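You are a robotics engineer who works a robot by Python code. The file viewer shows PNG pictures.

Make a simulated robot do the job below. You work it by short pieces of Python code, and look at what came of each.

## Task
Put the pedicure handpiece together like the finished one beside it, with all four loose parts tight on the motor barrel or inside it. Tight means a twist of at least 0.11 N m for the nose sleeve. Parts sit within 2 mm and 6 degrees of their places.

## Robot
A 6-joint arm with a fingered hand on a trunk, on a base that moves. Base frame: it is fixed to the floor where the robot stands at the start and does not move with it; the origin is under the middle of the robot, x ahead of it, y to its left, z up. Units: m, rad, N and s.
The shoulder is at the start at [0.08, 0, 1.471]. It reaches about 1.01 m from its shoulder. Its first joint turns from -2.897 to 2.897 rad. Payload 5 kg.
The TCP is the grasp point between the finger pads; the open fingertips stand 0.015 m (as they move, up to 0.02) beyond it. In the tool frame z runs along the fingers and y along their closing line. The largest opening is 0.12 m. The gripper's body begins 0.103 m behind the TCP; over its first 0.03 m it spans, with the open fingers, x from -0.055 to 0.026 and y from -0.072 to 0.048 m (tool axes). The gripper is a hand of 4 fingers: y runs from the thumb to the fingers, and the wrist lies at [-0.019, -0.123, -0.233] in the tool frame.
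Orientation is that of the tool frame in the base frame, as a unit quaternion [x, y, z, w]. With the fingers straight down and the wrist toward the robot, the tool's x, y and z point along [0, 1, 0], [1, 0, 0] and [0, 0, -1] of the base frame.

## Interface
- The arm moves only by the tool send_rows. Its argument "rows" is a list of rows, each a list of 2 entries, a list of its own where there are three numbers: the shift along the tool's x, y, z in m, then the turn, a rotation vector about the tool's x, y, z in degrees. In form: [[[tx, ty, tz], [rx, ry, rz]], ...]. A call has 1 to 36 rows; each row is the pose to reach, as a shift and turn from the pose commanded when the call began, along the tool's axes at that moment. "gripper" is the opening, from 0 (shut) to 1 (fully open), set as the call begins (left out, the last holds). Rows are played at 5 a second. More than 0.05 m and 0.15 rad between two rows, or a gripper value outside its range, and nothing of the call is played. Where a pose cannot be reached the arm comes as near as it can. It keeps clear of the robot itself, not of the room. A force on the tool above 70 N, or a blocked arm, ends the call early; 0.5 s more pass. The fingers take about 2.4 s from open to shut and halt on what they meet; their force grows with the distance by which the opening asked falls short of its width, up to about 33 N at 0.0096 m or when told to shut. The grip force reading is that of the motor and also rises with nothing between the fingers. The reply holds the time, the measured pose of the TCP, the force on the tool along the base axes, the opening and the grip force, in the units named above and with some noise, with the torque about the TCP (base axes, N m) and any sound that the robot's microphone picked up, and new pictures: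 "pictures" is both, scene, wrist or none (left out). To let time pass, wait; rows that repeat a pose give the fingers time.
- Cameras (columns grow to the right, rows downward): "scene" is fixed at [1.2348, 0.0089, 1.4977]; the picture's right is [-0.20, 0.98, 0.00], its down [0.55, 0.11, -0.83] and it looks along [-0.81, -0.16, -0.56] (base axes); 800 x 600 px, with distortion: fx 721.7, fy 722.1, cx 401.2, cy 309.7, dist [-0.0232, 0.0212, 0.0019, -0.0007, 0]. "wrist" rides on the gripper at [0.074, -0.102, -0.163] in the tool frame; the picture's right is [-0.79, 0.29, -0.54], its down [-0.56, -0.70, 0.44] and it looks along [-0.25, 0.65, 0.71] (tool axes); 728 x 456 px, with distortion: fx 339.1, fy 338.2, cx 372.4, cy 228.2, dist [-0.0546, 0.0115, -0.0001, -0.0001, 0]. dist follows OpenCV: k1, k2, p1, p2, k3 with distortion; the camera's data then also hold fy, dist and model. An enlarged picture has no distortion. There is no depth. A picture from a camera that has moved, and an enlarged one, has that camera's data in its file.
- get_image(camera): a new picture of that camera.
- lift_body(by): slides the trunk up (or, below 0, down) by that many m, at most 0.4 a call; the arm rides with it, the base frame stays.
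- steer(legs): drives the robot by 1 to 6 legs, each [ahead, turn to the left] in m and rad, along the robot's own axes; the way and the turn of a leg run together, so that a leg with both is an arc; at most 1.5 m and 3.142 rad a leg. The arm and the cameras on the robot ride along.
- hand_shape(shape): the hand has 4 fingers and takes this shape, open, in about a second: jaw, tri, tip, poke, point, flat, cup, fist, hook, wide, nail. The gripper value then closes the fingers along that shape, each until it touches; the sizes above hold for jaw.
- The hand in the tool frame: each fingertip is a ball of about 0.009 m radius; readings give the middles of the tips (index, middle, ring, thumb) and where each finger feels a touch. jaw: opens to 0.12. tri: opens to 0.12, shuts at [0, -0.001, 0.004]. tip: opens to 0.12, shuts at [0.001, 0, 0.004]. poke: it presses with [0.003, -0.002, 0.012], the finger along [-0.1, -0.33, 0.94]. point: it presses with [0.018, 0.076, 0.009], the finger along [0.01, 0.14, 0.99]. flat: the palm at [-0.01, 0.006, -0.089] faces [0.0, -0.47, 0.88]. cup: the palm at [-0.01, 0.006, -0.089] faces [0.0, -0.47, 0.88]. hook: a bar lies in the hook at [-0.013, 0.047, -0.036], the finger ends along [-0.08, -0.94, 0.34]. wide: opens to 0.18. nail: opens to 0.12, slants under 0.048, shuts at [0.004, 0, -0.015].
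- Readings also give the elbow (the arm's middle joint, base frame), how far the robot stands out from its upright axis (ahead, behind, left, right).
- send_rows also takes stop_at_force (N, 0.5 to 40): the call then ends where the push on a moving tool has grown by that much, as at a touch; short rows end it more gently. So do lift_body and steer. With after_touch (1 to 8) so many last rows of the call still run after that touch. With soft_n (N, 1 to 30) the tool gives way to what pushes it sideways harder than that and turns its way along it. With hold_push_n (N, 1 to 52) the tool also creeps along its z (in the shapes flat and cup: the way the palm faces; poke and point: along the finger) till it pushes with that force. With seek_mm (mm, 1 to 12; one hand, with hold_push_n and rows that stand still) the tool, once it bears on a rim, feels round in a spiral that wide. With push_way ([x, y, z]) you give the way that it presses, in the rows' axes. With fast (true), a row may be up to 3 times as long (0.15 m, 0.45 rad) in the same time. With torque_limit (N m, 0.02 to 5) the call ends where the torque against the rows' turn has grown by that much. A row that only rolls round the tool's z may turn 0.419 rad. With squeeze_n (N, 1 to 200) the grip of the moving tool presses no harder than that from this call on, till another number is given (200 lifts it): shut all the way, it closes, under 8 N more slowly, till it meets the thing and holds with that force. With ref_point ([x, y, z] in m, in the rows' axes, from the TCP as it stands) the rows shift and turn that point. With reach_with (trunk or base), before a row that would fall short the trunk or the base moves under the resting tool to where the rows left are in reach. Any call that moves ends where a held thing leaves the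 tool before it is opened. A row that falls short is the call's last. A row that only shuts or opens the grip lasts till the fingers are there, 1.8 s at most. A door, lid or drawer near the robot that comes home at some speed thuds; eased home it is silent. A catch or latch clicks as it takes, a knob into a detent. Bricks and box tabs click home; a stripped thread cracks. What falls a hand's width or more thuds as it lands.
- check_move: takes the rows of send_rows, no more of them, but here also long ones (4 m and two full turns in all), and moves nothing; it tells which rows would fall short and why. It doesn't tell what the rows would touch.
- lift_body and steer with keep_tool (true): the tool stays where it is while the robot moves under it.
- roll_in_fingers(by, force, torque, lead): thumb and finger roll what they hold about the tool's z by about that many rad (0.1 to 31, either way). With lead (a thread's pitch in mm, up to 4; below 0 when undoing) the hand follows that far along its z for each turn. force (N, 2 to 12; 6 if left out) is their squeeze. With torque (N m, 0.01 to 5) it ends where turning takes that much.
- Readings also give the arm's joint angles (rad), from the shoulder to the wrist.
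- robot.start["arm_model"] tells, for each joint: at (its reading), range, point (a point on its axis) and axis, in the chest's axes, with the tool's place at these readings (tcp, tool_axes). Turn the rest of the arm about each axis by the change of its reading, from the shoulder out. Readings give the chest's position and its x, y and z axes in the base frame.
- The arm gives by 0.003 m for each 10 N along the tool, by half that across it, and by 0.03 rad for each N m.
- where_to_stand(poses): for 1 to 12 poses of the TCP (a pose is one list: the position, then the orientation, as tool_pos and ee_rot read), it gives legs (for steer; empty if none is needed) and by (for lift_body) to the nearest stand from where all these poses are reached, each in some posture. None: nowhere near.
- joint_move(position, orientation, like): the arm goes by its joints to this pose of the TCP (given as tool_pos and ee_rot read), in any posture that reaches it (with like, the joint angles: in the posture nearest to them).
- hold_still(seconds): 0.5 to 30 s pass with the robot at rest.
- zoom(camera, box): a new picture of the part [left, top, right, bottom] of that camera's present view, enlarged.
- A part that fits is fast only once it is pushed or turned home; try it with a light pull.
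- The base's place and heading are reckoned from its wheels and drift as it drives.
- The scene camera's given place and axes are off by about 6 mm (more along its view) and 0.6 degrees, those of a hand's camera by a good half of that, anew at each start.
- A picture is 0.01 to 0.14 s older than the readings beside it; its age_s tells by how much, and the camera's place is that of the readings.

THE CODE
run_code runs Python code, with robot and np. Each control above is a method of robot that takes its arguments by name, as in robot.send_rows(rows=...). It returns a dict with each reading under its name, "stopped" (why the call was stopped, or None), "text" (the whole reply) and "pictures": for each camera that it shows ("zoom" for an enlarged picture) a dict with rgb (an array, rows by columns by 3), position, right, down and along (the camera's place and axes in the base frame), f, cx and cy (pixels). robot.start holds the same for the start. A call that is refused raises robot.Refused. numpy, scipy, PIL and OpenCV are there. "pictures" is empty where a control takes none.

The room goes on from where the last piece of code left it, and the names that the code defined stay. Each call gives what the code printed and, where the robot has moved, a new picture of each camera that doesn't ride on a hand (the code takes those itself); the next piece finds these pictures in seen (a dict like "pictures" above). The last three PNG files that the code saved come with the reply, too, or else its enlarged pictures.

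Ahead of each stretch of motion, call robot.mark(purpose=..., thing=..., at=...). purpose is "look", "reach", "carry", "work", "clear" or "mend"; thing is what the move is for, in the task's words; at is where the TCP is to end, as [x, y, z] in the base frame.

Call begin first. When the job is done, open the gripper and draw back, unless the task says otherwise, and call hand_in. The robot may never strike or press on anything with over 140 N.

Request:
begin()

```text
The code runs in /workdir/runs/start0.
t: 0.0
tool_pos: [0.4385, -0.5652, 1.1186]
ee_rot: [0.707, 0.707, 0.0, 0.0]
contact_force: [0.0, 0.5, 0.0]
ft_torque: [0.0, 0.01, 0.0]
opening: 0.1197
gripper_force: 0.0
shape: jaw
fingertips: [[0.0083, 0.0681, 0.0036], [-0.0138, 0.0685, 0.0049], [-0.0361, 0.069, -0.0004], [-0.0007, -0.0695, 0.0018]]
joint angles: [1.189, 0.792, 0.0, 1.309, 0.607, -1.784, -0.96]
elbow: [0.1986, -0.2942, 1.2119]
trunk travel left (down, up): [-0.75, 0.09]
robot x, y, heading: [-0.0025, 0.0006, -0.002]
stands out: [0.53, 0.296, 0.338, 0.639]
chest position: [-0.0008, -0.0004, 1.47]
chest axes: [[1.0, 0.0, -0.0001], [0.0, 1.0, 0.0002], [0.0001, -0.0002, 1.0]]
at 0 s; pictures: scene
```

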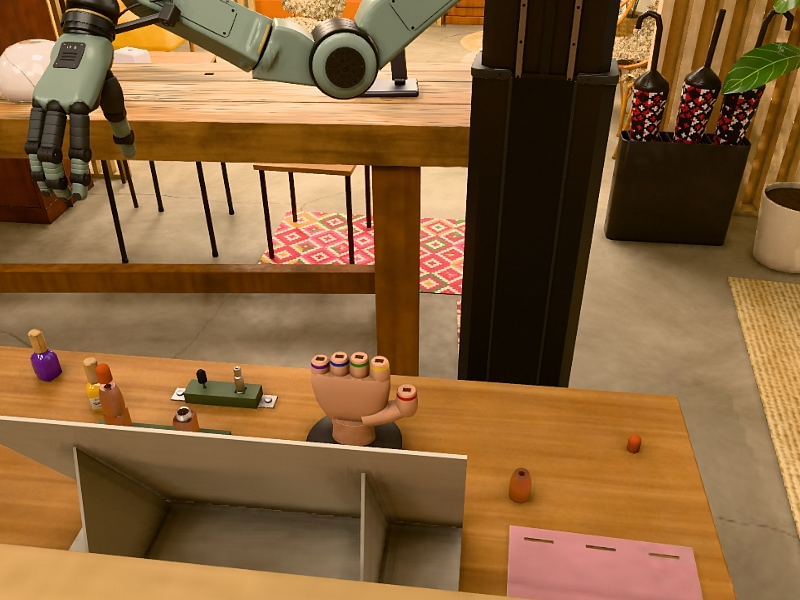

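```python
from PIL import Image
import cv2
print(robot.start.keys())
print(robot.start['arm_model'])
def save(p,name):
    Image.fromarray(np.asarray(p['rgb']).astype(np.uint8)).save(name)
z1=robot.zoom(camera='scene',box=[70,335,290,470]); save(z1['pictures']['zoom'],'z1.png')
z2=robot.zoom(camera='scene',box=[490,410,670,530]); save(z2['pictures']['zoom'],'z2.png')
w=robot.get_image(camera='wrist'); save(w['pictures']['wrist'],'w.png')
for k,v in z1['pictures']['zoom'].items():
    if k!='rgb': print(k,v)
    else: print(v.shape)
for k,v in w['pictures']['wrist'].items():
    if k!='rgb': print(k,v)
print(w['text'])
```

```text
dict_keys(['stopped', 'text', 't', 'tool_pos', 'ee_rot', 'contact_force', 'ft_torque', 'opening', 'gripper_force', 'shape', 'fingertips', 'joint angles', 'elbow', 'trunk travel left (down, up)', 'robot x, y, heading', 'stands out', 'chest position', 'chest axes', 'pictures', 'arm_model'])
{'at': [1.18909, 0.79325, 0.0, 1.30812, 0.60807, -1.78303, -0.95941], 'range': [[-2.86234, 2.86234], [-1.15192, 2.16421], [0.0, 0.0], [0.03491, 2.56563], [-2.86234, 2.86234], [-2.00713, 2.00713], [-3.00197, 3.00197]], 'point': [[0.0799, 0.0003, 0.1051], [0.0799, 0.0003, 0.0001], [0.1123, -0.0805, -0.0856], [0.1981, -0.2942, -0.2579], [0.2403, -0.3994, -0.2362], [0.3146, -0.5844, -0.1192], [0.3567, -0.5844, -0.1751]], 'axis': [[0.0001, -0.0002, -1.0], [-0.928, -0.3725, 0.0], [0.0, 0.0, 0.0], [-0.928, -0.3725, 0.0], [0.3213, -0.8003, 0.5062], [-0.654, -0.5741, -0.4926], [0.6018, -0.0003, -0.7986]], 'slides': [False, False, False, False, False, False, False], 'tcp': [0.4375, -0.565, -0.3522], 'tool_axes': [[0.0001, 1.0, -0.0003], [1.0, -0.0001, 0.0], [0.0, -0.0003, -1.0]]}
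position [1.2348 0.0089 1.4977]
right [-0.1977  0.9803  0.    ]
down [ 0.548   0.1105 -0.8291]
along [-0.8128 -0.1639 -0.559 ]
f 2613.0
cx 1202.6
cy -35.0
age_s 0.034
(602, 800, 3)
position [ 0.3357 -0.4916  1.2808]
right [ 0.2877 -0.7888  0.5433]
down [-0.7006 -0.5601 -0.4421]
along [ 0.6529 -0.2535 -0.7138]
f 339.1
cx 372.4
cy 228.2
fy 338.2
dist [-0.0546  0.0115 -0.0001 -0.0001  0.    ]
model radial
age_s 0.028
taken
at 0 s; pictures: z1.png, z2.png, w.png
```

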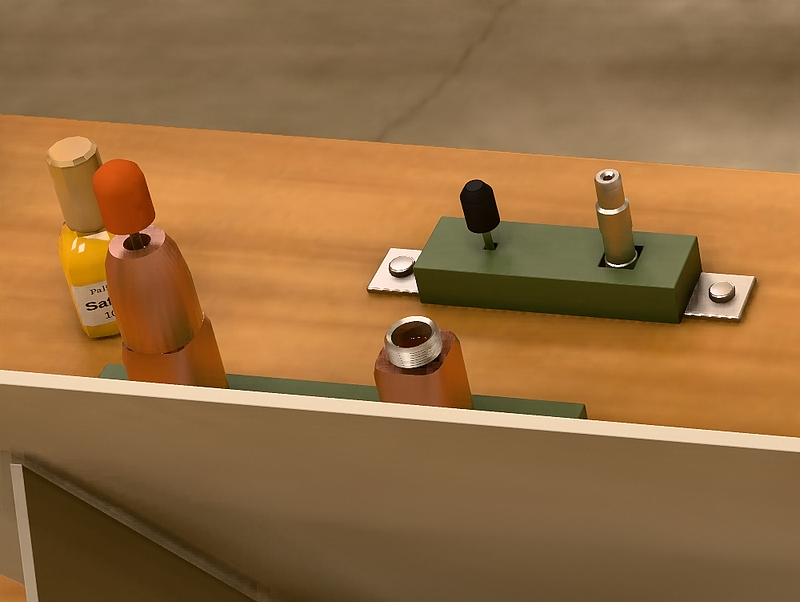

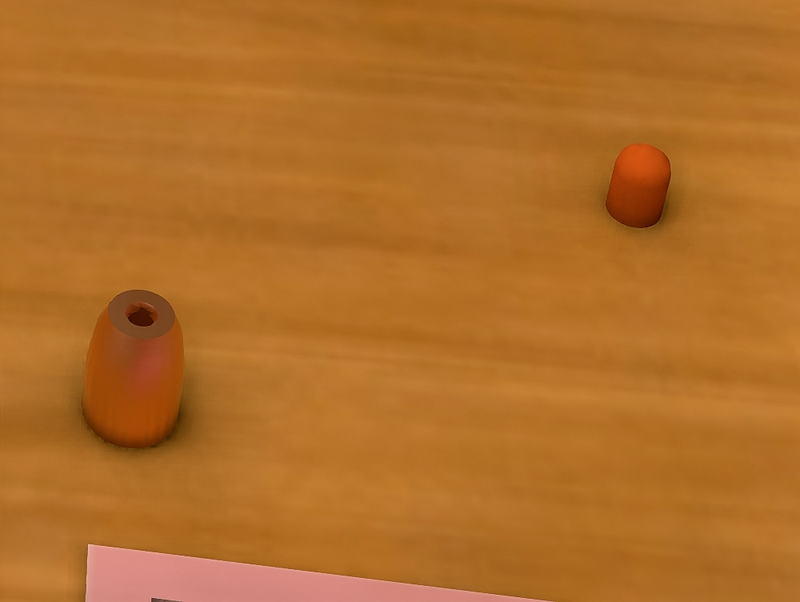

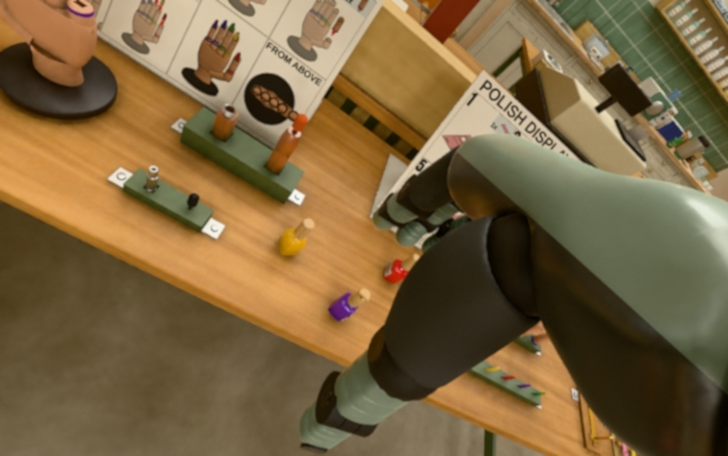

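```python
Z={}
def zz(cam,box,name):
    r=robot.zoom(camera=cam,box=box); p=r['pictures']['zoom']; save(p,name+'.png'); Z[name]=p
    print(name,p['rgb'].shape,{k:v for k,v in p.items() if k!='rgb'})
    return p
zz('scene',[80,350,213,450],'a')
zz('scene',[160,345,293,445],'b')
zz('wrist',[100,80,340,260],'c')
```

```text
a (602, 800, 3) {'position': array([1.2348, 0.0089, 1.4977]), 'right': array([-0.1977,  0.9803,  0.    ]), 'down': array([ 0.548 ,  0.1105, -0.8291]), 'along': array([-0.8128, -0.1639, -0.559 ]), 'f': 4317.0, 'cx': 1926.6, 'cy': -239.0, 'age_s': 0.034}
b (602, 800, 3) {'position': array([1.2348, 0.0089, 1.4977]), 'right': array([-0.1977,  0.9803,  0.    ]), 'down': array([ 0.548 ,  0.1105, -0.8291]), 'along': array([-0.8128, -0.1639, -0.559 ]), 'f': 4330.6, 'cx': 1449.3, 'cy': -210.6, 'age_s': 0.034}
c (453, 728, 3) {'position': array([ 0.3357, -0.4916,  1.2808]), 'right': array([ 0.2877, -0.7888,  0.5433]), 'down': array([-0.7006, -0.5601, -0.4421]), 'along': array([ 0.6529, -0.2535, -0.7138]), 'f': 819.4, 'cx': 745.8, 'cy': 373.6, 'age_s': 0.028}
at 0 s; pictures: a.png, b.png, c.png
```

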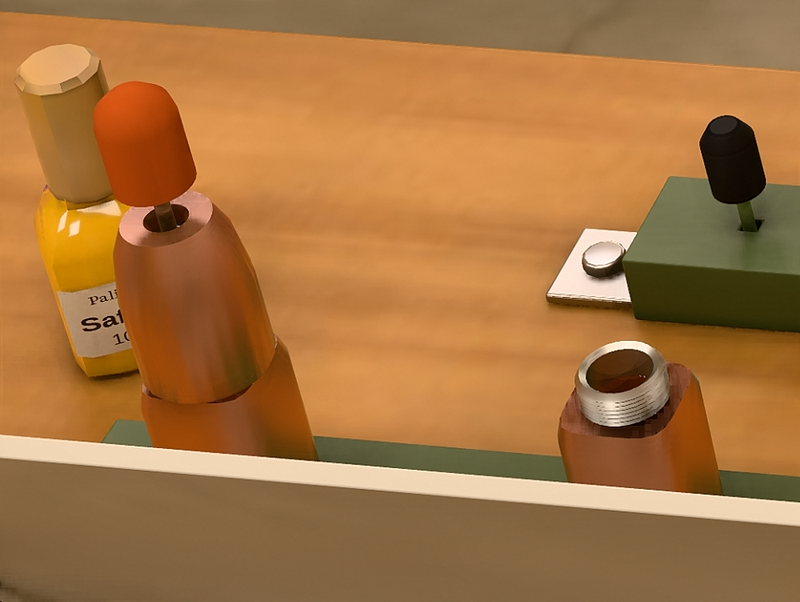

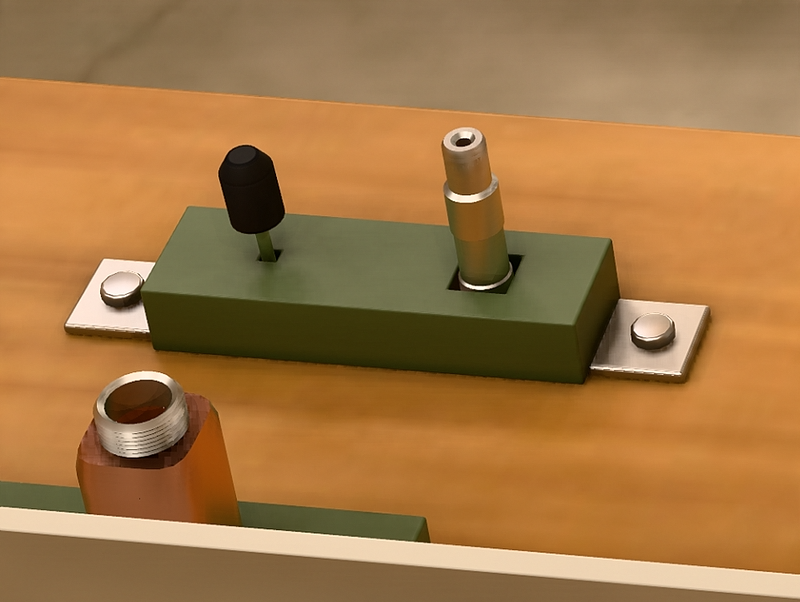

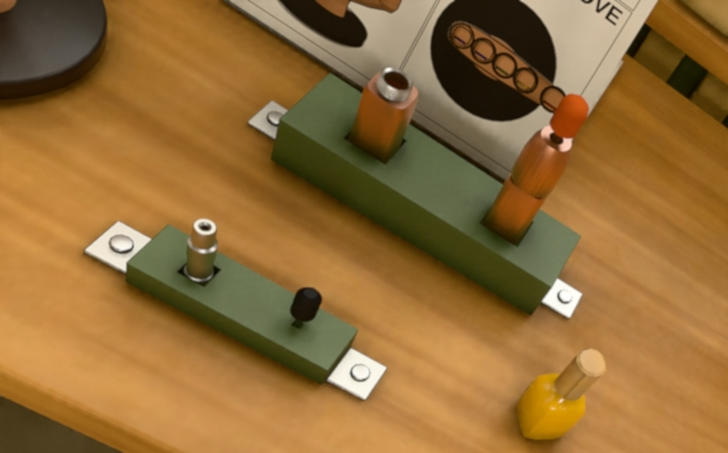

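```python
from scipy.spatial.transform import Rotation as Rot
np.set_printoptions(precision=4,suppress=True,linewidth=150)
def ray(p,u,v):
    if 'dist' in p and p['dist'] is not None:
        K=np.array([[p['f'],0,p['cx']],[0,p.get('fy',p['f']),p['cy']],[0,0,1.]])
        x,y=cv2.undistortPoints(np.array([[[u,v]]],float),K,np.array(p['dist'],float))[0,0]
    else:
        x=(u-p['cx'])/p['f']; y=(v-p['cy'])/p['f']
    d=np.array(p['right'])*x+np.array(p['down'])*y+np.array(p['along'])
    return np.array(p['position'],float), d/np.linalg.norm(d)
def tri(*rs):
    A=np.zeros((3,3));b=np.zeros(3)
    for o,d in rs:
        M=np.eye(3)-np.outer(d,d);A+=M;b+=M@o
    X=np.linalg.solve(A,b)
    return X,[round(float(np.linalg.norm(np.cross(X-o,d))),4) for o,d in rs]
def atz(r,z):
    o,d=r; return o+d*(z-o[2])/d[2]
def proj(p,X):
    q=np.array(X)-np.array(p['position'])
    c=np.array([q@p['right'],q@p['down'],q@p['along']])
    x,y=c[0]/c[2],c[1]/c[2]
    if 'dist' in p and p['dist'] is not None:
        k1,k2,p1,p2,k3=p['dist'];r2=x*x+y*y
        s=1+k1*r2+k2*r2*r2
        x,y=x*s+2*p1*x*y+p2*(r2+2*x*x),y*s+p1*(r2+2*y*y)+2*p2*x*y
    return np.array([p['cx']+p['f']*x,p['cy']+p.get('fy',p['f'])*y])
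a,b,c=Z['a'],Z['b'],Z['c']
pairs={'spindle top':((b,464,139),(c,204,227)),
'mandrel top':((b,243,155),(c,310,294)),
'barrel top':((b,138,398),(c,395,79)),
'cap top':((a,133,95),(c,574,101)),
'sleeve top':((a,165,217),(c,557,138)),
'screw -y':((b,122,286),(c,360,372)),
'screw +y':((b,653,328),(c,121,243)),
'blk top corner +x+y':((b,577,325),(c,169,225)),
'blk top corner +x-y':((b,142,289),(c,358,331)),
'blk top corner -x+y':((b,611,239),(c,127,263)),
'blk top corner -x-y':((b,189,207),(c,328,368)),
'tab corner':((b,710,306),(c,85,250)),
'tab corner2':((b,685,376),(c,117,221)),
'tab corner3':((b,65,326),(c,386,366)),
'tab corner4':((b,104,259),(c,366,397)),
'polish':((a,60,66),(c,590,363)),
}
for k,(p,q) in pairs.items():
    print(k,*tri(ray(*p),ray(*q)))
```

```text
spindle top [ 0.5547 -0.3503  0.9078] [0.0035, 0.0035]
mandrel top [ 0.5595 -0.401   0.8995] [0.0035, 0.0035]
barrel top [ 0.6749 -0.364   0.937 ] [0.0035, 0.0035]
cap top [ 0.6798 -0.4481  0.9952] [0.0028, 0.0028]
sleeve top [ 0.681  -0.4491  0.9664] [0.0037, 0.0037]
screw -y [ 0.5608 -0.4367  0.8572] [0.0034, 0.0034]
screw +y [ 0.5523 -0.3134  0.8576] [0.0036, 0.0036]
blk top corner +x+y [ 0.5675 -0.3247  0.8696] [0.0041, 0.0041]
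blk top corner +x-y [ 0.5738 -0.4238  0.8694] [0.0037, 0.0037]
blk top corner -x+y [ 0.5387 -0.3271  0.87  ] [0.0037, 0.0037]
blk top corner -x-y [ 0.5463 -0.4251  0.8703] [0.0036, 0.0036]
tab corner [ 0.5404 -0.3048  0.8553] [0.004, 0.004]
tab corner2 [ 0.5628 -0.3027  0.8544] [0.0038, 0.0038]
tab corner3 [ 0.5734 -0.4447  0.8548] [0.0033, 0.0033]
tab corner4 [ 0.551  -0.4466  0.8554] [0.0037, 0.0037]
polish [ 0.5984 -0.5308  0.9271] [0.0031, 0.0031]
at 0 s; pictures: none, as the robot has not moved
```

```python
S0=robot.get_image(camera='scene')['pictures']['scene']
W0=w['pictures']['wrist']
zz('scene',[10,80,170,215],'hand0')
zz('wrist',[0,0,420,263],'d')
zz('wrist',[350,60,728,300],'e')
for n,(u,v) in {'sleeve base':(519.5,496),'cap base':(633,449),'hand base':(355,440)}.items():
    print(n,atz(ray(S0,u,v),0.852))
print({k:v for k,v in S0.items() if k!='rgb'})
```

```text
hand0 (602, 800, 3) {'position': array([1.2348, 0.0089, 1.4977]), 'right': array([-0.1977,  0.9803,  0.    ]), 'down': array([ 0.548 ,  0.1105, -0.8291]), 'along': array([-0.8128, -0.1639, -0.559 ]), 'f': 3179.0, 'cx': 1777.0, 'cy': 1020.2, 'age_s': 0.034}
d (453, 728, 3) {'position': array([ 0.3357, -0.4916,  1.2808]), 'right': array([ 0.2877, -0.7888,  0.5433]), 'down': array([-0.7006, -0.5601, -0.4421]), 'along': array([ 0.6529, -0.2535, -0.7138]), 'f': 547.8, 'cx': 644.0, 'cy': 393.7, 'age_s': 0.028}
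e (453, 728, 3) {'position': array([ 0.3357, -0.4916,  1.2808]), 'right': array([ 0.2877, -0.7888,  0.5433]), 'down': array([-0.7006, -0.5601, -0.4421]), 'along': array([ 0.6529, -0.2535, -0.7138]), 'f': 604.0, 'cx': 48.5, 'cy': 318.1, 'age_s': 0.028}
sleeve base [0.6469 0.0303 0.852 ]
cap base [0.5428 0.1644 0.852 ]
hand base [ 0.5957 -0.1795  0.852 ]
{'position': array([1.2348, 0.0089, 1.4977]), 'right': array([-0.1977,  0.9803,  0.    ]), 'down': array([ 0.548 ,  0.1105, -0.8291]), 'along': array([-0.8128, -0.1639, -0.559 ]), 'f': 721.7, 'cx': 401.2, 'cy': 309.7, 'fy': 722.1, 'dist': array([-0.0232,  0.0212,  0.0019, -0.0007,  0.    ]), 'model': 'radial', 'age_s': 0.034}
at 0 s; pictures: hand0.png, d.png, e.png
```

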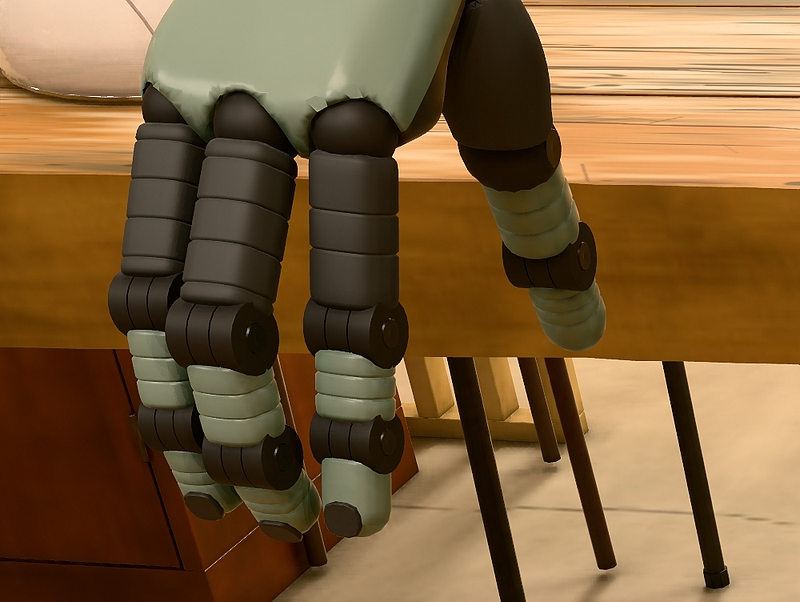

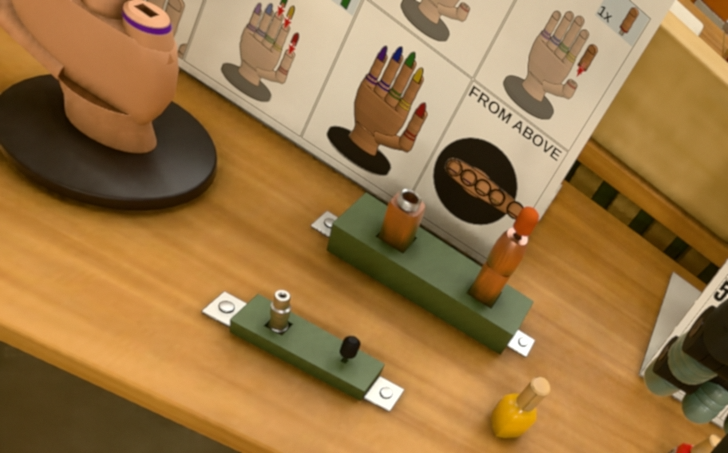

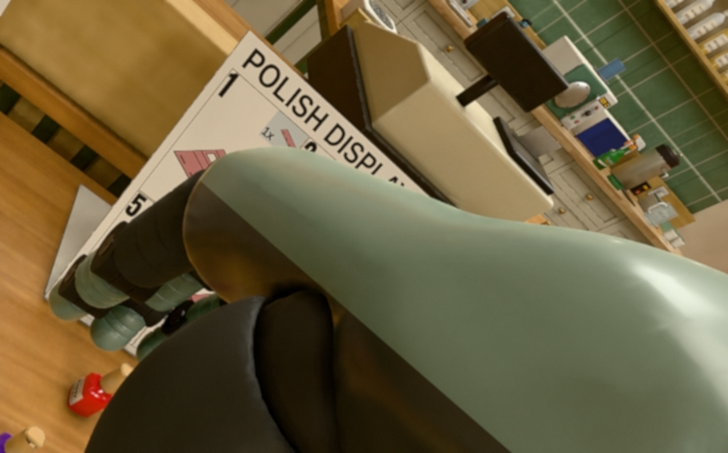

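```python
d=Z['d']
for uv in [(185,74),(300,141),(365,187),(480,258)]:
    print('sign bottom',atz(ray(d,*uv),0.854))
# top edge from scene at different heights
for z in [1.0,1.05,1.1,1.15]:
    print(z,atz(ray(S0,2,418),z),atz(ray(S0,466,457),z))
# side edge plane in wrist
o,d1=ray(d,578,163);_,d2=ray(d,672,5)
n=np.cross(d1,d2);n/=np.linalg.norm(n);print('side plane',n,n@o)
for uv in [(578,163),(672,5)]:
    o,dd=ray(d,*uv)
    for y in (-0.44,-0.45,-0.46): print(uv,o+dd*(y-o[1])/dd[1])
print(atz(ray(d,520,255),0.854))
# practice hand
print('thumb',atz(ray(S0,407,390),0.95),'pinky',tri(ray(S0,320,359),ray(d,147,10)))
q=[0.7071,0.7071,0,0]
print(robot.where_to_stand(poses=[[0.555,-0.35,0.9]+q,[0.675,-0.364,0.94]+q,[0.675,-0.364,1.05]+q,[0.647,0.03,0.875]+q,[0.543,0.164,0.865]+q,[0.56,-0.4,0.89]+q])['text'])
```

```text
sign bottom [ 0.7202 -0.1476  0.854 ]
sign bottom [ 0.7346 -0.2407  0.854 ]
sign bottom [ 0.7351 -0.3053  0.854 ]
sign bottom [ 0.7477 -0.424   0.854 ]
1.0 [ 0.7826 -0.4948  1.    ] [ 0.7435 -0.0275  1.    ]
1.05 [ 0.828  -0.4442  1.05  ] [ 0.7928 -0.0239  1.05  ]
1.1 [ 0.8734 -0.3936  1.1   ] [ 0.8422 -0.0202  1.1   ]
1.15 [ 0.9189 -0.343   1.15  ] [ 0.8916 -0.0165  1.15  ]
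side plane [ 0.0926 -0.9956  0.0127] 0.5367401110944215
(578, 163) [ 0.9444 -0.44    0.8855]
(578, 163) [ 0.8265 -0.45    0.9621]
(578, 163) [ 0.7085 -0.46    1.0387]
(672, 5) [ 0.9158 -0.44    1.0954]
(672, 5) [ 0.8033 -0.45    1.1313]
(672, 5) [ 0.6909 -0.46    1.1672]
[ 0.7862 -0.4522  0.854 ]
thumb [ 0.6011 -0.112   0.95  ] pinky (array([ 0.619 , -0.2126,  0.992 ]), [0.0036, 0.0036])
legs: [[0.0, -0.785], [0.1061, 0.0], [0.0, 0.785]]
by: 0.0
at 0 s; pictures: scene
```

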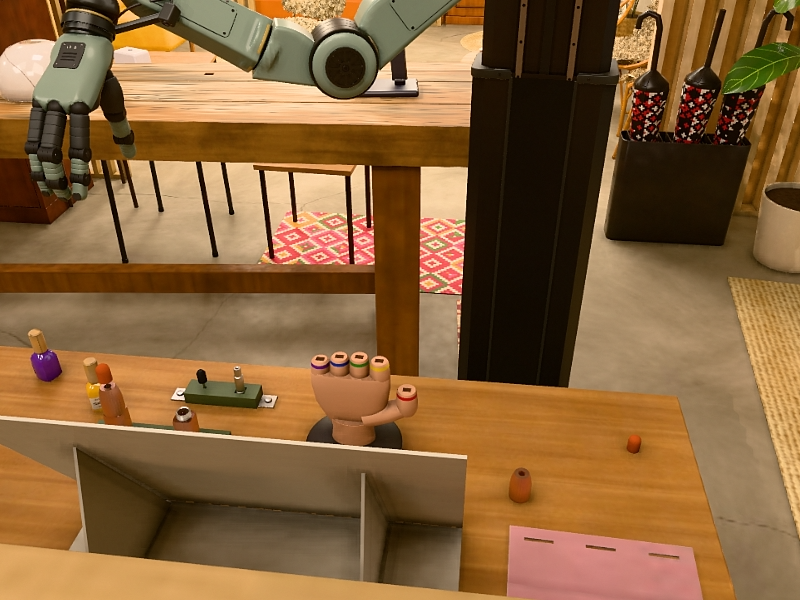

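```python
R0=Rot.from_quat([0.70710678,0.70710678,0,0])
def Rdown(yaw): return Rot.from_euler('z',yaw,degrees=True)*R0
cmd={'p':np.array([0.4385,-0.5652,1.1186]),'R':R0}
def row_to(p,R,base=None):
    base=base or cmd
    return [list(map(float,base['R'].inv().apply(np.array(p)-base['p']))),list(map(float,(base['R'].inv()*R).as_rotvec(degrees=True)))]
P={'spindle':[0.555,-0.35,0.9],'barrel':[0.675,-0.364,0.94],'barrelhi':[0.675,-0.364,1.05],'sleeve':[0.647,0.03,0.875],'cap':[0.543,0.164,0.865],'mandrel':[0.56,-0.4,0.89]}
for n,p in P.items():
    for yaw in (-30,0,30):
        r=robot.check_move(rows=[row_to(p,Rdown(yaw))])
        print(n,yaw,r['text'].replace('\n',' | '))
```

```text
spindle -30 every row is in reach | fingertips at the last pose, as now bent (base frame): [[0.617, -0.377, 0.896], [0.607, -0.397, 0.895], [0.596, -0.416, 0.9], [0.494, -0.316, 0.898]]
spindle 0 every row is in reach | fingertips at the last pose, as now bent (base frame): [[0.622, -0.342, 0.896], [0.623, -0.364, 0.895], [0.623, -0.386, 0.9], [0.485, -0.35, 0.898]]
spindle 30 every row is in reach | fingertips at the last pose, as now bent (base frame): [[0.609, -0.309, 0.896], [0.621, -0.328, 0.895], [0.632, -0.347, 0.9], [0.494, -0.385, 0.898]]
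barrel -30 every row is in reach | fingertips at the last pose, as now bent (base frame): [[0.737, -0.391, 0.936], [0.727, -0.411, 0.935], [0.716, -0.43, 0.94], [0.614, -0.33, 0.938]]
barrel 0 every row is in reach | fingertips at the last pose, as now bent (base frame): [[0.742, -0.356, 0.936], [0.743, -0.378, 0.935], [0.743, -0.4, 0.94], [0.605, -0.364, 0.938]]
barrel 30 every row is in reach | fingertips at the last pose, as now bent (base frame): [[0.729, -0.323, 0.936], [0.741, -0.342, 0.935], [0.752, -0.361, 0.94], [0.614, -0.399, 0.938]]
barrelhi -30 every row is in reach | fingertips at the last pose, as now bent (base frame): [[0.737, -0.391, 1.046], [0.727, -0.411, 1.045], [0.716, -0.43, 1.05], [0.614, -0.33, 1.048]]
barrelhi 0 every row is in reach | fingertips at the last pose, as now bent (base frame): [[0.742, -0.356, 1.046], [0.743, -0.378, 1.045], [0.743, -0.4, 1.05], [0.605, -0.364, 1.048]]
barrelhi 30 every row is in reach | fingertips at the last pose, as now bent (base frame): [[0.729, -0.323, 1.046], [0.741, -0.342, 1.045], [0.752, -0.361, 1.05], [0.614, -0.399, 1.048]]
sleeve -30 every row is in reach | fingertips at the last pose, as now bent (base frame): [[0.709, 0.003, 0.871], [0.699, -0.017, 0.87], [0.688, -0.036, 0.875], [0.586, 0.064, 0.873]]
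sleeve 0 every row is in reach | fingertips at the last pose, as now bent (base frame): [[0.714, 0.038, 0.871], [0.715, 0.016, 0.87], [0.715, -0.006, 0.875], [0.577, 0.03, 0.873]]
sleeve 30 every row is in reach | fingertips at the last pose, as now bent (base frame): [[0.701, 0.071, 0.871], [0.713, 0.052, 0.87], [0.724, 0.033, 0.875], [0.586, -0.005, 0.873]]
cap -30 every row is in reach | fingertips at the last pose, as now bent (base frame): [[0.605, 0.137, 0.861], [0.595, 0.117, 0.86], [0.584, 0.098, 0.865], [0.482, 0.198, 0.863]]
cap 0 every row is in reach | fingertips at the last pose, as now bent (base frame): [[0.61, 0.172, 0.861], [0.611, 0.15, 0.86], [0.611, 0.128, 0.865], [0.473, 0.164, 0.863]]
cap 30 every row is in reach | fingertips at the last pose, as now bent (base frame): [[0.597, 0.205, 0.861], [0.609, 0.186, 0.86], [0.62, 0.167, 0.865], [0.482, 0.129, 0.863]]
mandrel -30 every row is in reach | fingertips at the last pose, as now bent (base frame): [[0.622, -0.427, 0.886], [0.612, -0.447, 0.885], [0.601, -0.466, 0.89], [0.499, -0.366, 0.888]]
mandrel 0 every row is in reach | fingertips at the last pose, as now bent (base frame): [[0.627, -0.392, 0.886], [0.628, -0.414, 0.885], [0.628, -0.436, 0.89], [0.49, -0.4, 0.888]]
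mandrel 30 every row is in reach | fingertips at the last pose, as now bent (base frame): [[0.614, -0.359, 0.886], [0.626, -0.378, 0.885], [0.637, -0.397, 0.89], [0.499, -0.435, 0.888]]
at 0 s; pictures: scene
```

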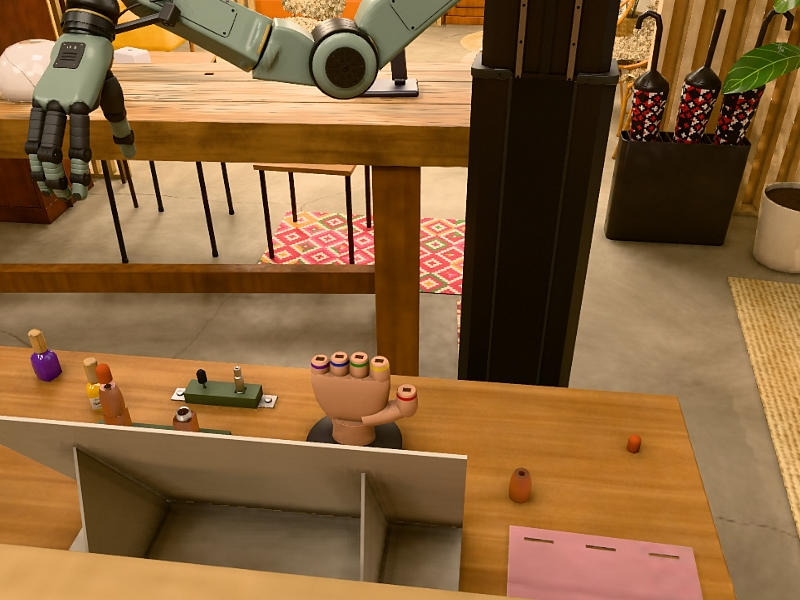

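```python
from scipy.spatial.transform import Slerp
from scipy.interpolate import CubicSpline, PchipInterpolator
LOG=[]
cmd={'p':np.array([0.4378,-0.5653,1.1180]),'R':R0}
def brief(r):
    keys=['t','stopped','tool_pos','ee_rot','contact_force','ft_torque','opening','gripper_force','fingertips']
    print({k:(np.round(r[k],4).tolist() if isinstance(r.get(k),(list,np.ndarray)) else r.get(k)) for k in keys})
def send(poses,**kw):
    rows=[row_to(p,R) for p,R in poses]
    r=robot.send_rows(rows=rows,**kw); LOG.append(r)
    if r['stopped'] is None and not any(k in kw for k in('hold_push_n','soft_n')):
        cmd['p']=np.array(poses[-1][0],float);cmd['R']=poses[-1][1]
    else:
        cmd['p']=np.array(r['tool_pos'],float); cmd['R']=poses[-1][1] if r['stopped'] is None else cmd['R']
    return r
def path(way,R1=None,step=0.03,nmin=2):
    pts=np.array([cmd['p']]+[np.array(x,float) for x in way])
    s=np.r_[0,np.cumsum(np.linalg.norm(np.diff(pts,axis=0),axis=1))]
    R1=R1 or cmd['R']
    ang=(cmd['R'].inv()*R1).magnitude()
    n=int(max(nmin,np.ceil(1.5*s[-1]/step),np.ceil(1.5*ang/0.12)))
    n=min(n,36)
    f=PchipInterpolator(s/s[-1],pts)
    sl=Slerp([0,1],Rot.concatenate([cmd['R'],R1]))
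    out=[]
    for i in range(1,n+1):
        t=i/n;t=t*t*(3-2*t)
        out.append((f(t),sl(min(t,1.0))))
    return out
V={}
def snap(name):
    V[name]=robot.get_image(camera='wrist')['pictures']['wrist']; save(V[name],name+'.png'); return V[name]
V['w0']=W0
robot.mark(purpose='reach',thing='spindle (loose part of the handpiece)',at=[0.555,-0.350,0.905])
r=robot.hand_shape(shape='tip'); print(r['text'])
r=send(path([[0.515,-0.40,1.04]],Rdown(-12)),gripper=0.3); print(r['text'])
snap('w1'); 
```

```text
t: 0.9
tool_pos: [0.4384, -0.5652, 1.1188]
ee_rot: [0.707, 0.707, 0.0, 0.0]
contact_force: [0.5, -0.5, 0.1]
ft_torque: [0.01, 0.0, 0.02]
opening: 0.1161
gripper_force: 0.0
shape: tip
fingertips: [[0.0004, 0.0639, 0.0044], [-0.0119, -0.0042, -0.0486], [-0.0324, -0.0087, -0.0632], [-0.0006, -0.0695, 0.0014]]
joint angles: [1.189, 0.792, 0.0, 1.309, 0.607, -1.784, -0.96]
elbow: [0.1986, -0.2942, 1.2119]
trunk travel left (down, up): [-0.75, 0.09]
robot x, y, heading: [-0.0025, 0.0006, -0.002]
stands out: [0.514, 0.296, 0.338, 0.639]
chest position: [-0.0009, -0.0004, 1.47]
chest axes: [[1.0, 0.0, 0.0], [0.0, 1.0, 0.0002], [0.0, -0.0002, 1.0]]
t: 3.3
tool_pos: [0.516, -0.3987, 1.0405]
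ee_rot: [0.776, 0.631, 0.002, 0.0]
contact_force: [0.8, 0.4, -1.1]
ft_torque: [0.01, 0.0, 0.0]
opening: 0.0358
gripper_force: 0.0
shape: tip
fingertips: [[0.0003, 0.0264, 0.0043], [-0.0109, -0.0046, -0.0544], [-0.0335, -0.0083, -0.0661], [0.0003, -0.0275, 0.0036]]
joint angles: [0.902, 0.41, 0.0, 1.759, 0.398, -1.639, -0.557]
elbow: [0.2044, -0.1549, 1.1097]
joints allow a turn about the tool's z of: [1.92, -1.047]
trunk travel left (down, up): [-0.75, 0.09]
robot x, y, heading: [-0.0025, 0.0006, -0.002]
stands out: [0.575, 0.296, 0.338, 0.462]
chest position: [-0.0006, -0.0002, 1.47]
chest axes: [[1.0, 0.0, -0.0002], [0.0, 1.0, 0.0001], [0.0002, -0.0001, 1.0]]
at 3 s; pictures: scene, w1.png
```

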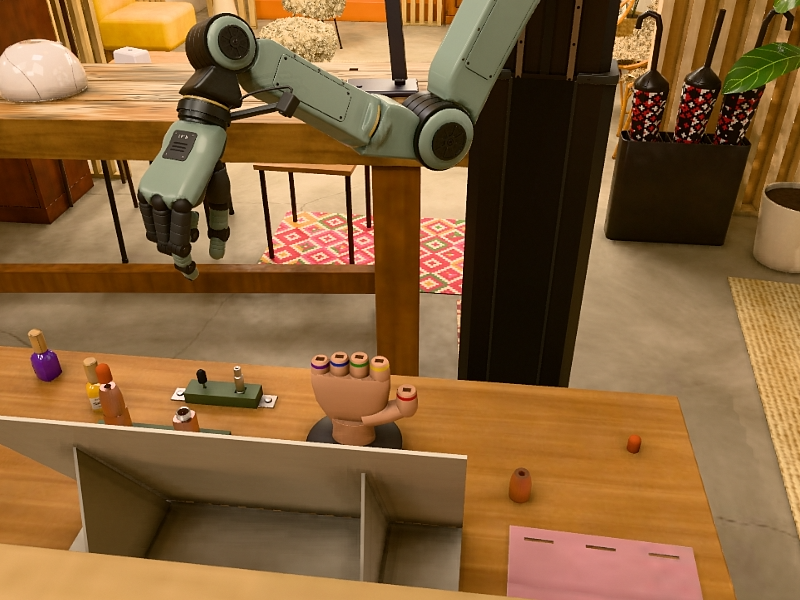

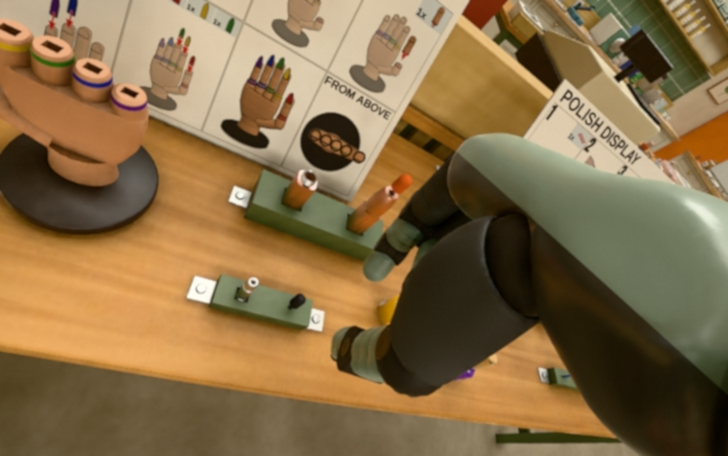

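```python
zz('wrist',[180,250,340,350],'w1a')
zz('wrist',[220,155,420,280],'w1b')
zz('scene',[125,195,258,295],'s1')
print(r['ee_rot'],r['tool_pos'],cmd['p'])
```

```text
w1a (453, 728, 3) {'position': array([ 0.4309, -0.3052,  1.2022]), 'right': array([ 0.117 , -0.8331,  0.5406]), 'down': array([-0.7994, -0.402 , -0.4465]), 'along': array([ 0.5893, -0.38  , -0.713 ]), 'f': 1490.2, 'cx': 867.8, 'cy': -96.1, 'age_s': 0.023}
w1b (453, 728, 3) {'position': array([ 0.4309, -0.3052,  1.2022]), 'right': array([ 0.117 , -0.8331,  0.5406]), 'down': array([-0.7994, -0.402 , -0.4465]), 'along': array([ 0.5893, -0.38  , -0.713 ]), 'f': 1211.8, 'cx': 554.5, 'cy': 265.5, 'age_s': 0.023}
s1 (602, 800, 3) {'position': array([1.2348, 0.0089, 1.4977]), 'right': array([-0.1977,  0.9803,  0.    ]), 'down': array([ 0.548 ,  0.1105, -0.8291]), 'along': array([-0.8128, -0.1639, -0.559 ]), 'f': 4314.4, 'cx': 1656.2, 'cy': 689.5, 'age_s': 0.029}
[0.776, 0.631, 0.002, 0.0] [0.516, -0.3987, 1.0405] [ 0.515 -0.4    1.04 ]
at 3 s; pictures: w1a.png, w1b.png, s1.png
```

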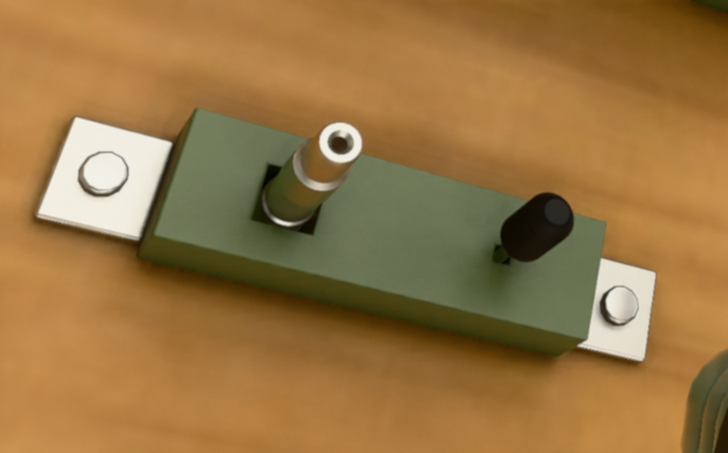

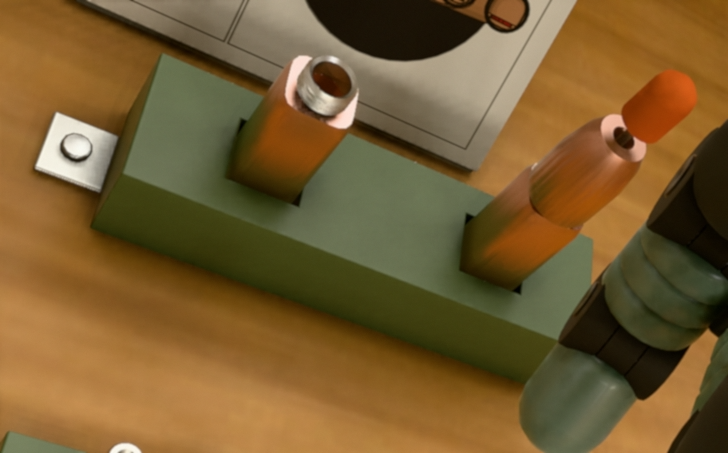

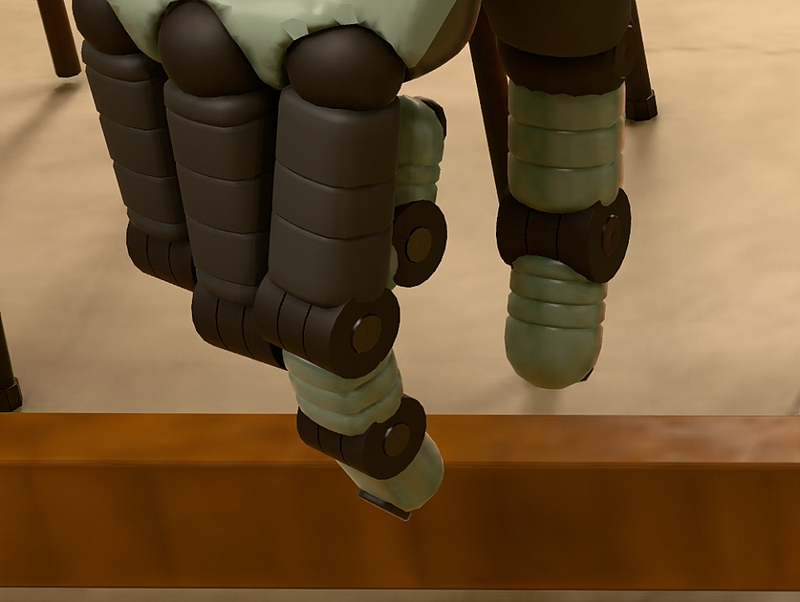

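```python
r=send(path([[0.548,-0.358,0.985],[0.554,-0.351,0.945]],Rdown(-25),step=0.025)); brief(r)
p=snap('w2')
print(proj(p,[0.555,-0.350,0.908]),proj(p,[0.675,-0.364,0.937]))
```

```text
{'t': 5.4, 'stopped': None, 'tool_pos': [0.5542, -0.3516, 0.944], 'ee_rot': [0.843, 0.538, 0.0, 0.0], 'contact_force': [-0.5, 0.0, -0.9], 'ft_torque': [-0.03, -0.03, 0.06], 'opening': 0.0367, 'gripper_force': 0.2, 'fingertips': [[0.0003, 0.0264, 0.0043], [-0.0109, -0.0046, -0.0544], [-0.0335, -0.0083, -0.0661], [0.0003, -0.0275, 0.0036]]}
[342.1227 312.3389] [370.4084 157.4118]
at 5 s; pictures: scene, w2.png
```

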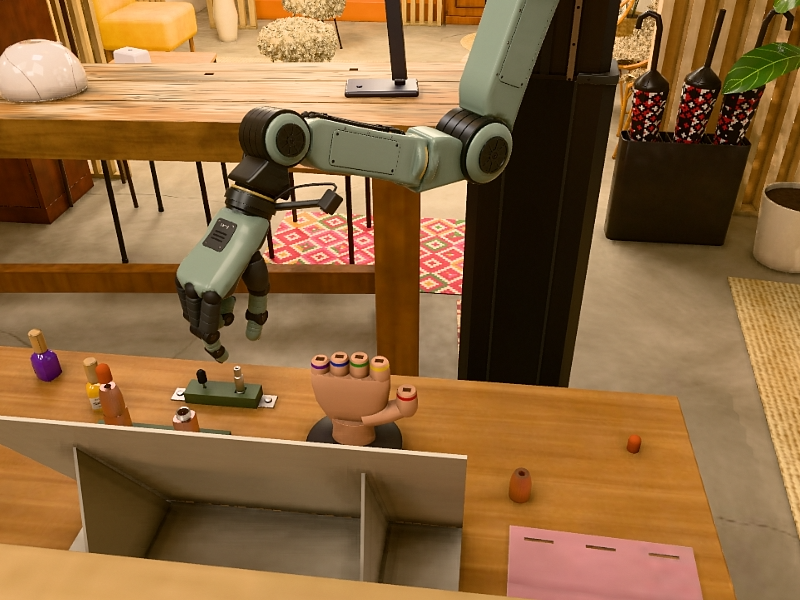

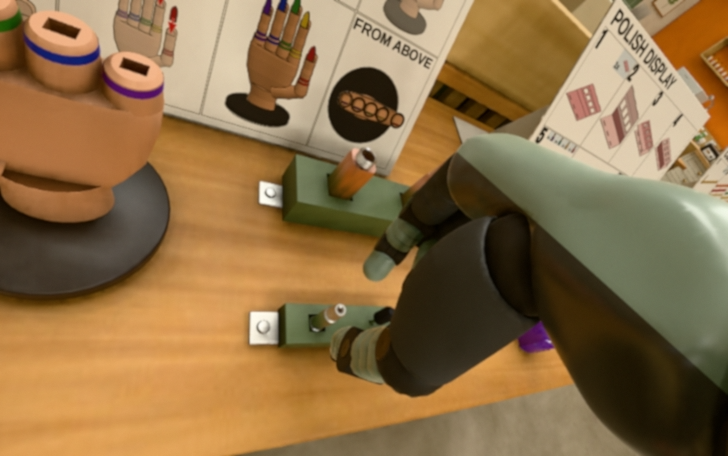

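```python
zz('wrist',[235,250,435,375],'w2a')
zz('wrist',[245,130,415,236],'w2b')
zz('scene',[165,310,298,410],'s2')
```

```text
w2a (453, 728, 3) {'position': array([ 0.4925, -0.2401,  1.1082]), 'right': array([-0.0709, -0.8383,  0.5405]), 'down': array([-0.8719, -0.2111, -0.4418]), 'along': array([ 0.4845, -0.5027, -0.7159]), 'f': 1200.2, 'cx': 499.4, 'cy': -77.5, 'age_s': 0.046}
w2b (453, 728, 3) {'position': array([ 0.4925, -0.2401,  1.1082]), 'right': array([-0.0709, -0.8383,  0.5405]), 'down': array([-0.8719, -0.2111, -0.4418]), 'along': array([ 0.4845, -0.5027, -0.7159]), 'f': 1430.7, 'cx': 545.4, 'cy': 420.1, 'age_s': 0.046}
s2 (602, 800, 3) {'position': array([1.2348, 0.0089, 1.4977]), 'right': array([-0.1977,  0.9803,  0.    ]), 'down': array([ 0.548 ,  0.1105, -0.8291]), 'along': array([-0.8128, -0.1639, -0.559 ]), 'f': 4330.6, 'cx': 1419.3, 'cy': -0.5, 'age_s': 0.053}
at 5 s; pictures: w2a.png, w2b.png, s2.png
```

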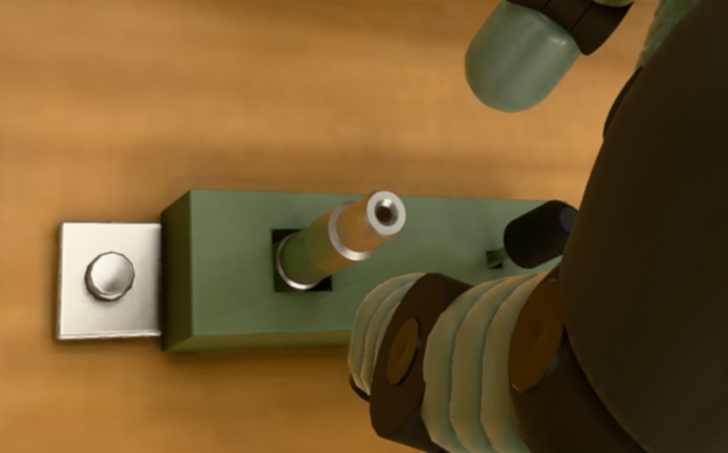

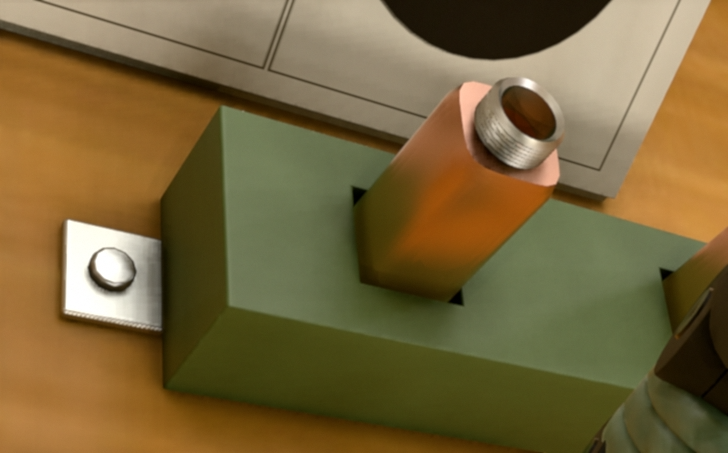

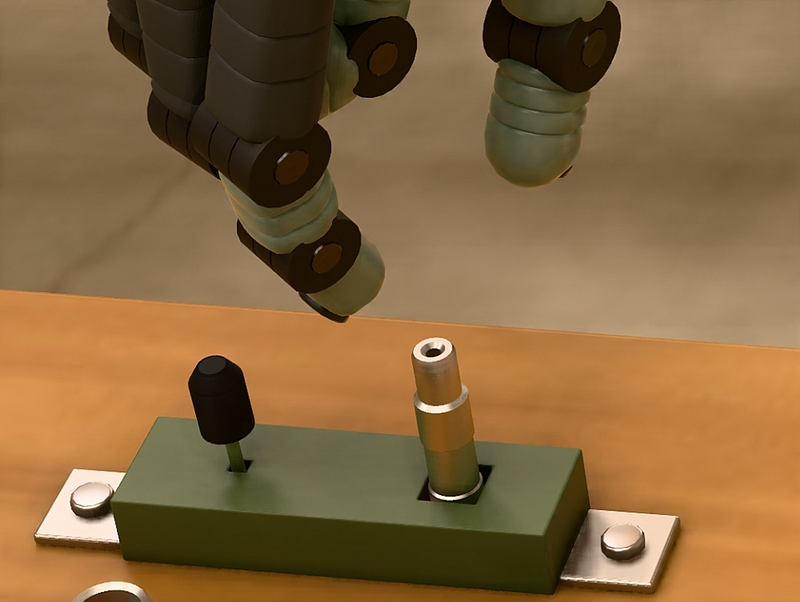

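```python
from scipy.optimize import least_squares
# nominal wrist camera mount in the tool frame, from picture pose and readings
def camR(p): return np.array([p['right'],p['down'],p['along']],float).T
Rcs=[];Tcs=[]
for p,tp,R in [(W0,[0.43845,-0.5652,1.1187],R0),(V['w1'],[0.516,-0.3987,1.0405],Rot.from_quat([0.776,0.631,0.002,0])),(V['w2'],[0.5542,-0.3516,0.944],Rot.from_quat([0.843,0.538,0,0]))]:
    Rcs.append(R.inv().as_matrix()@camR(p));Tcs.append(R.inv().apply(np.array(p['position'])-tp));print(Tcs[-1],Rot.from_matrix(Rcs[-1]).as_rotvec(degrees=True))
Rc=Rot.from_matrix(np.array(Rcs)).mean(); Tc=np.mean(Tcs,0)
def toolpose(p):
    R=Rot.from_matrix(camR(p))*Rc.inv(); return np.array(p['position'])-R.apply(Tc),R
tp,R=toolpose(V['w2']);print(tp,R.as_quat())
ft=np.array(r['fingertips'])
for nm in('w2a','s2'):
    print(nm,[proj(Z[nm],tp+R.apply(ft[i])) for i in (0,3)])
tp1,R1=toolpose(V['w1'])
print('s1',[proj(Z['s1'],tp1+R1.apply(ft[i])) for i in (0,3)])
# repeat readings of camera pose
for i in range(3):
    print(robot.get_image(camera='wrist')['pictures']['wrist']['position'])
```

```text
[ 0.0736 -0.1028 -0.1621] [-34.9608  48.0491 140.555 ]
[ 0.0747 -0.102  -0.1617] [-34.9532  48.0866 140.6993]
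[ 0.0751 -0.1029 -0.1642] [-34.7499  47.9296 140.6833]
[ 0.554  -0.3505  0.9453] [-0.8428 -0.5382 -0.0001  0.0011]
w2a [array([527.1336,  56.775 ]), array([435.1871, 323.7211])]
s2 [array([304.6925, 290.4938]), array([493.5724, 164.7191])]
s1 [array([356.152 , 487.0067]), array([511.9411, 365.4132])]
[ 0.4925 -0.2401  1.1082]
[ 0.4925 -0.2401  1.1082]
[ 0.4925 -0.2401  1.1082]
at 5 s; pictures: none, as the robot has not moved
```

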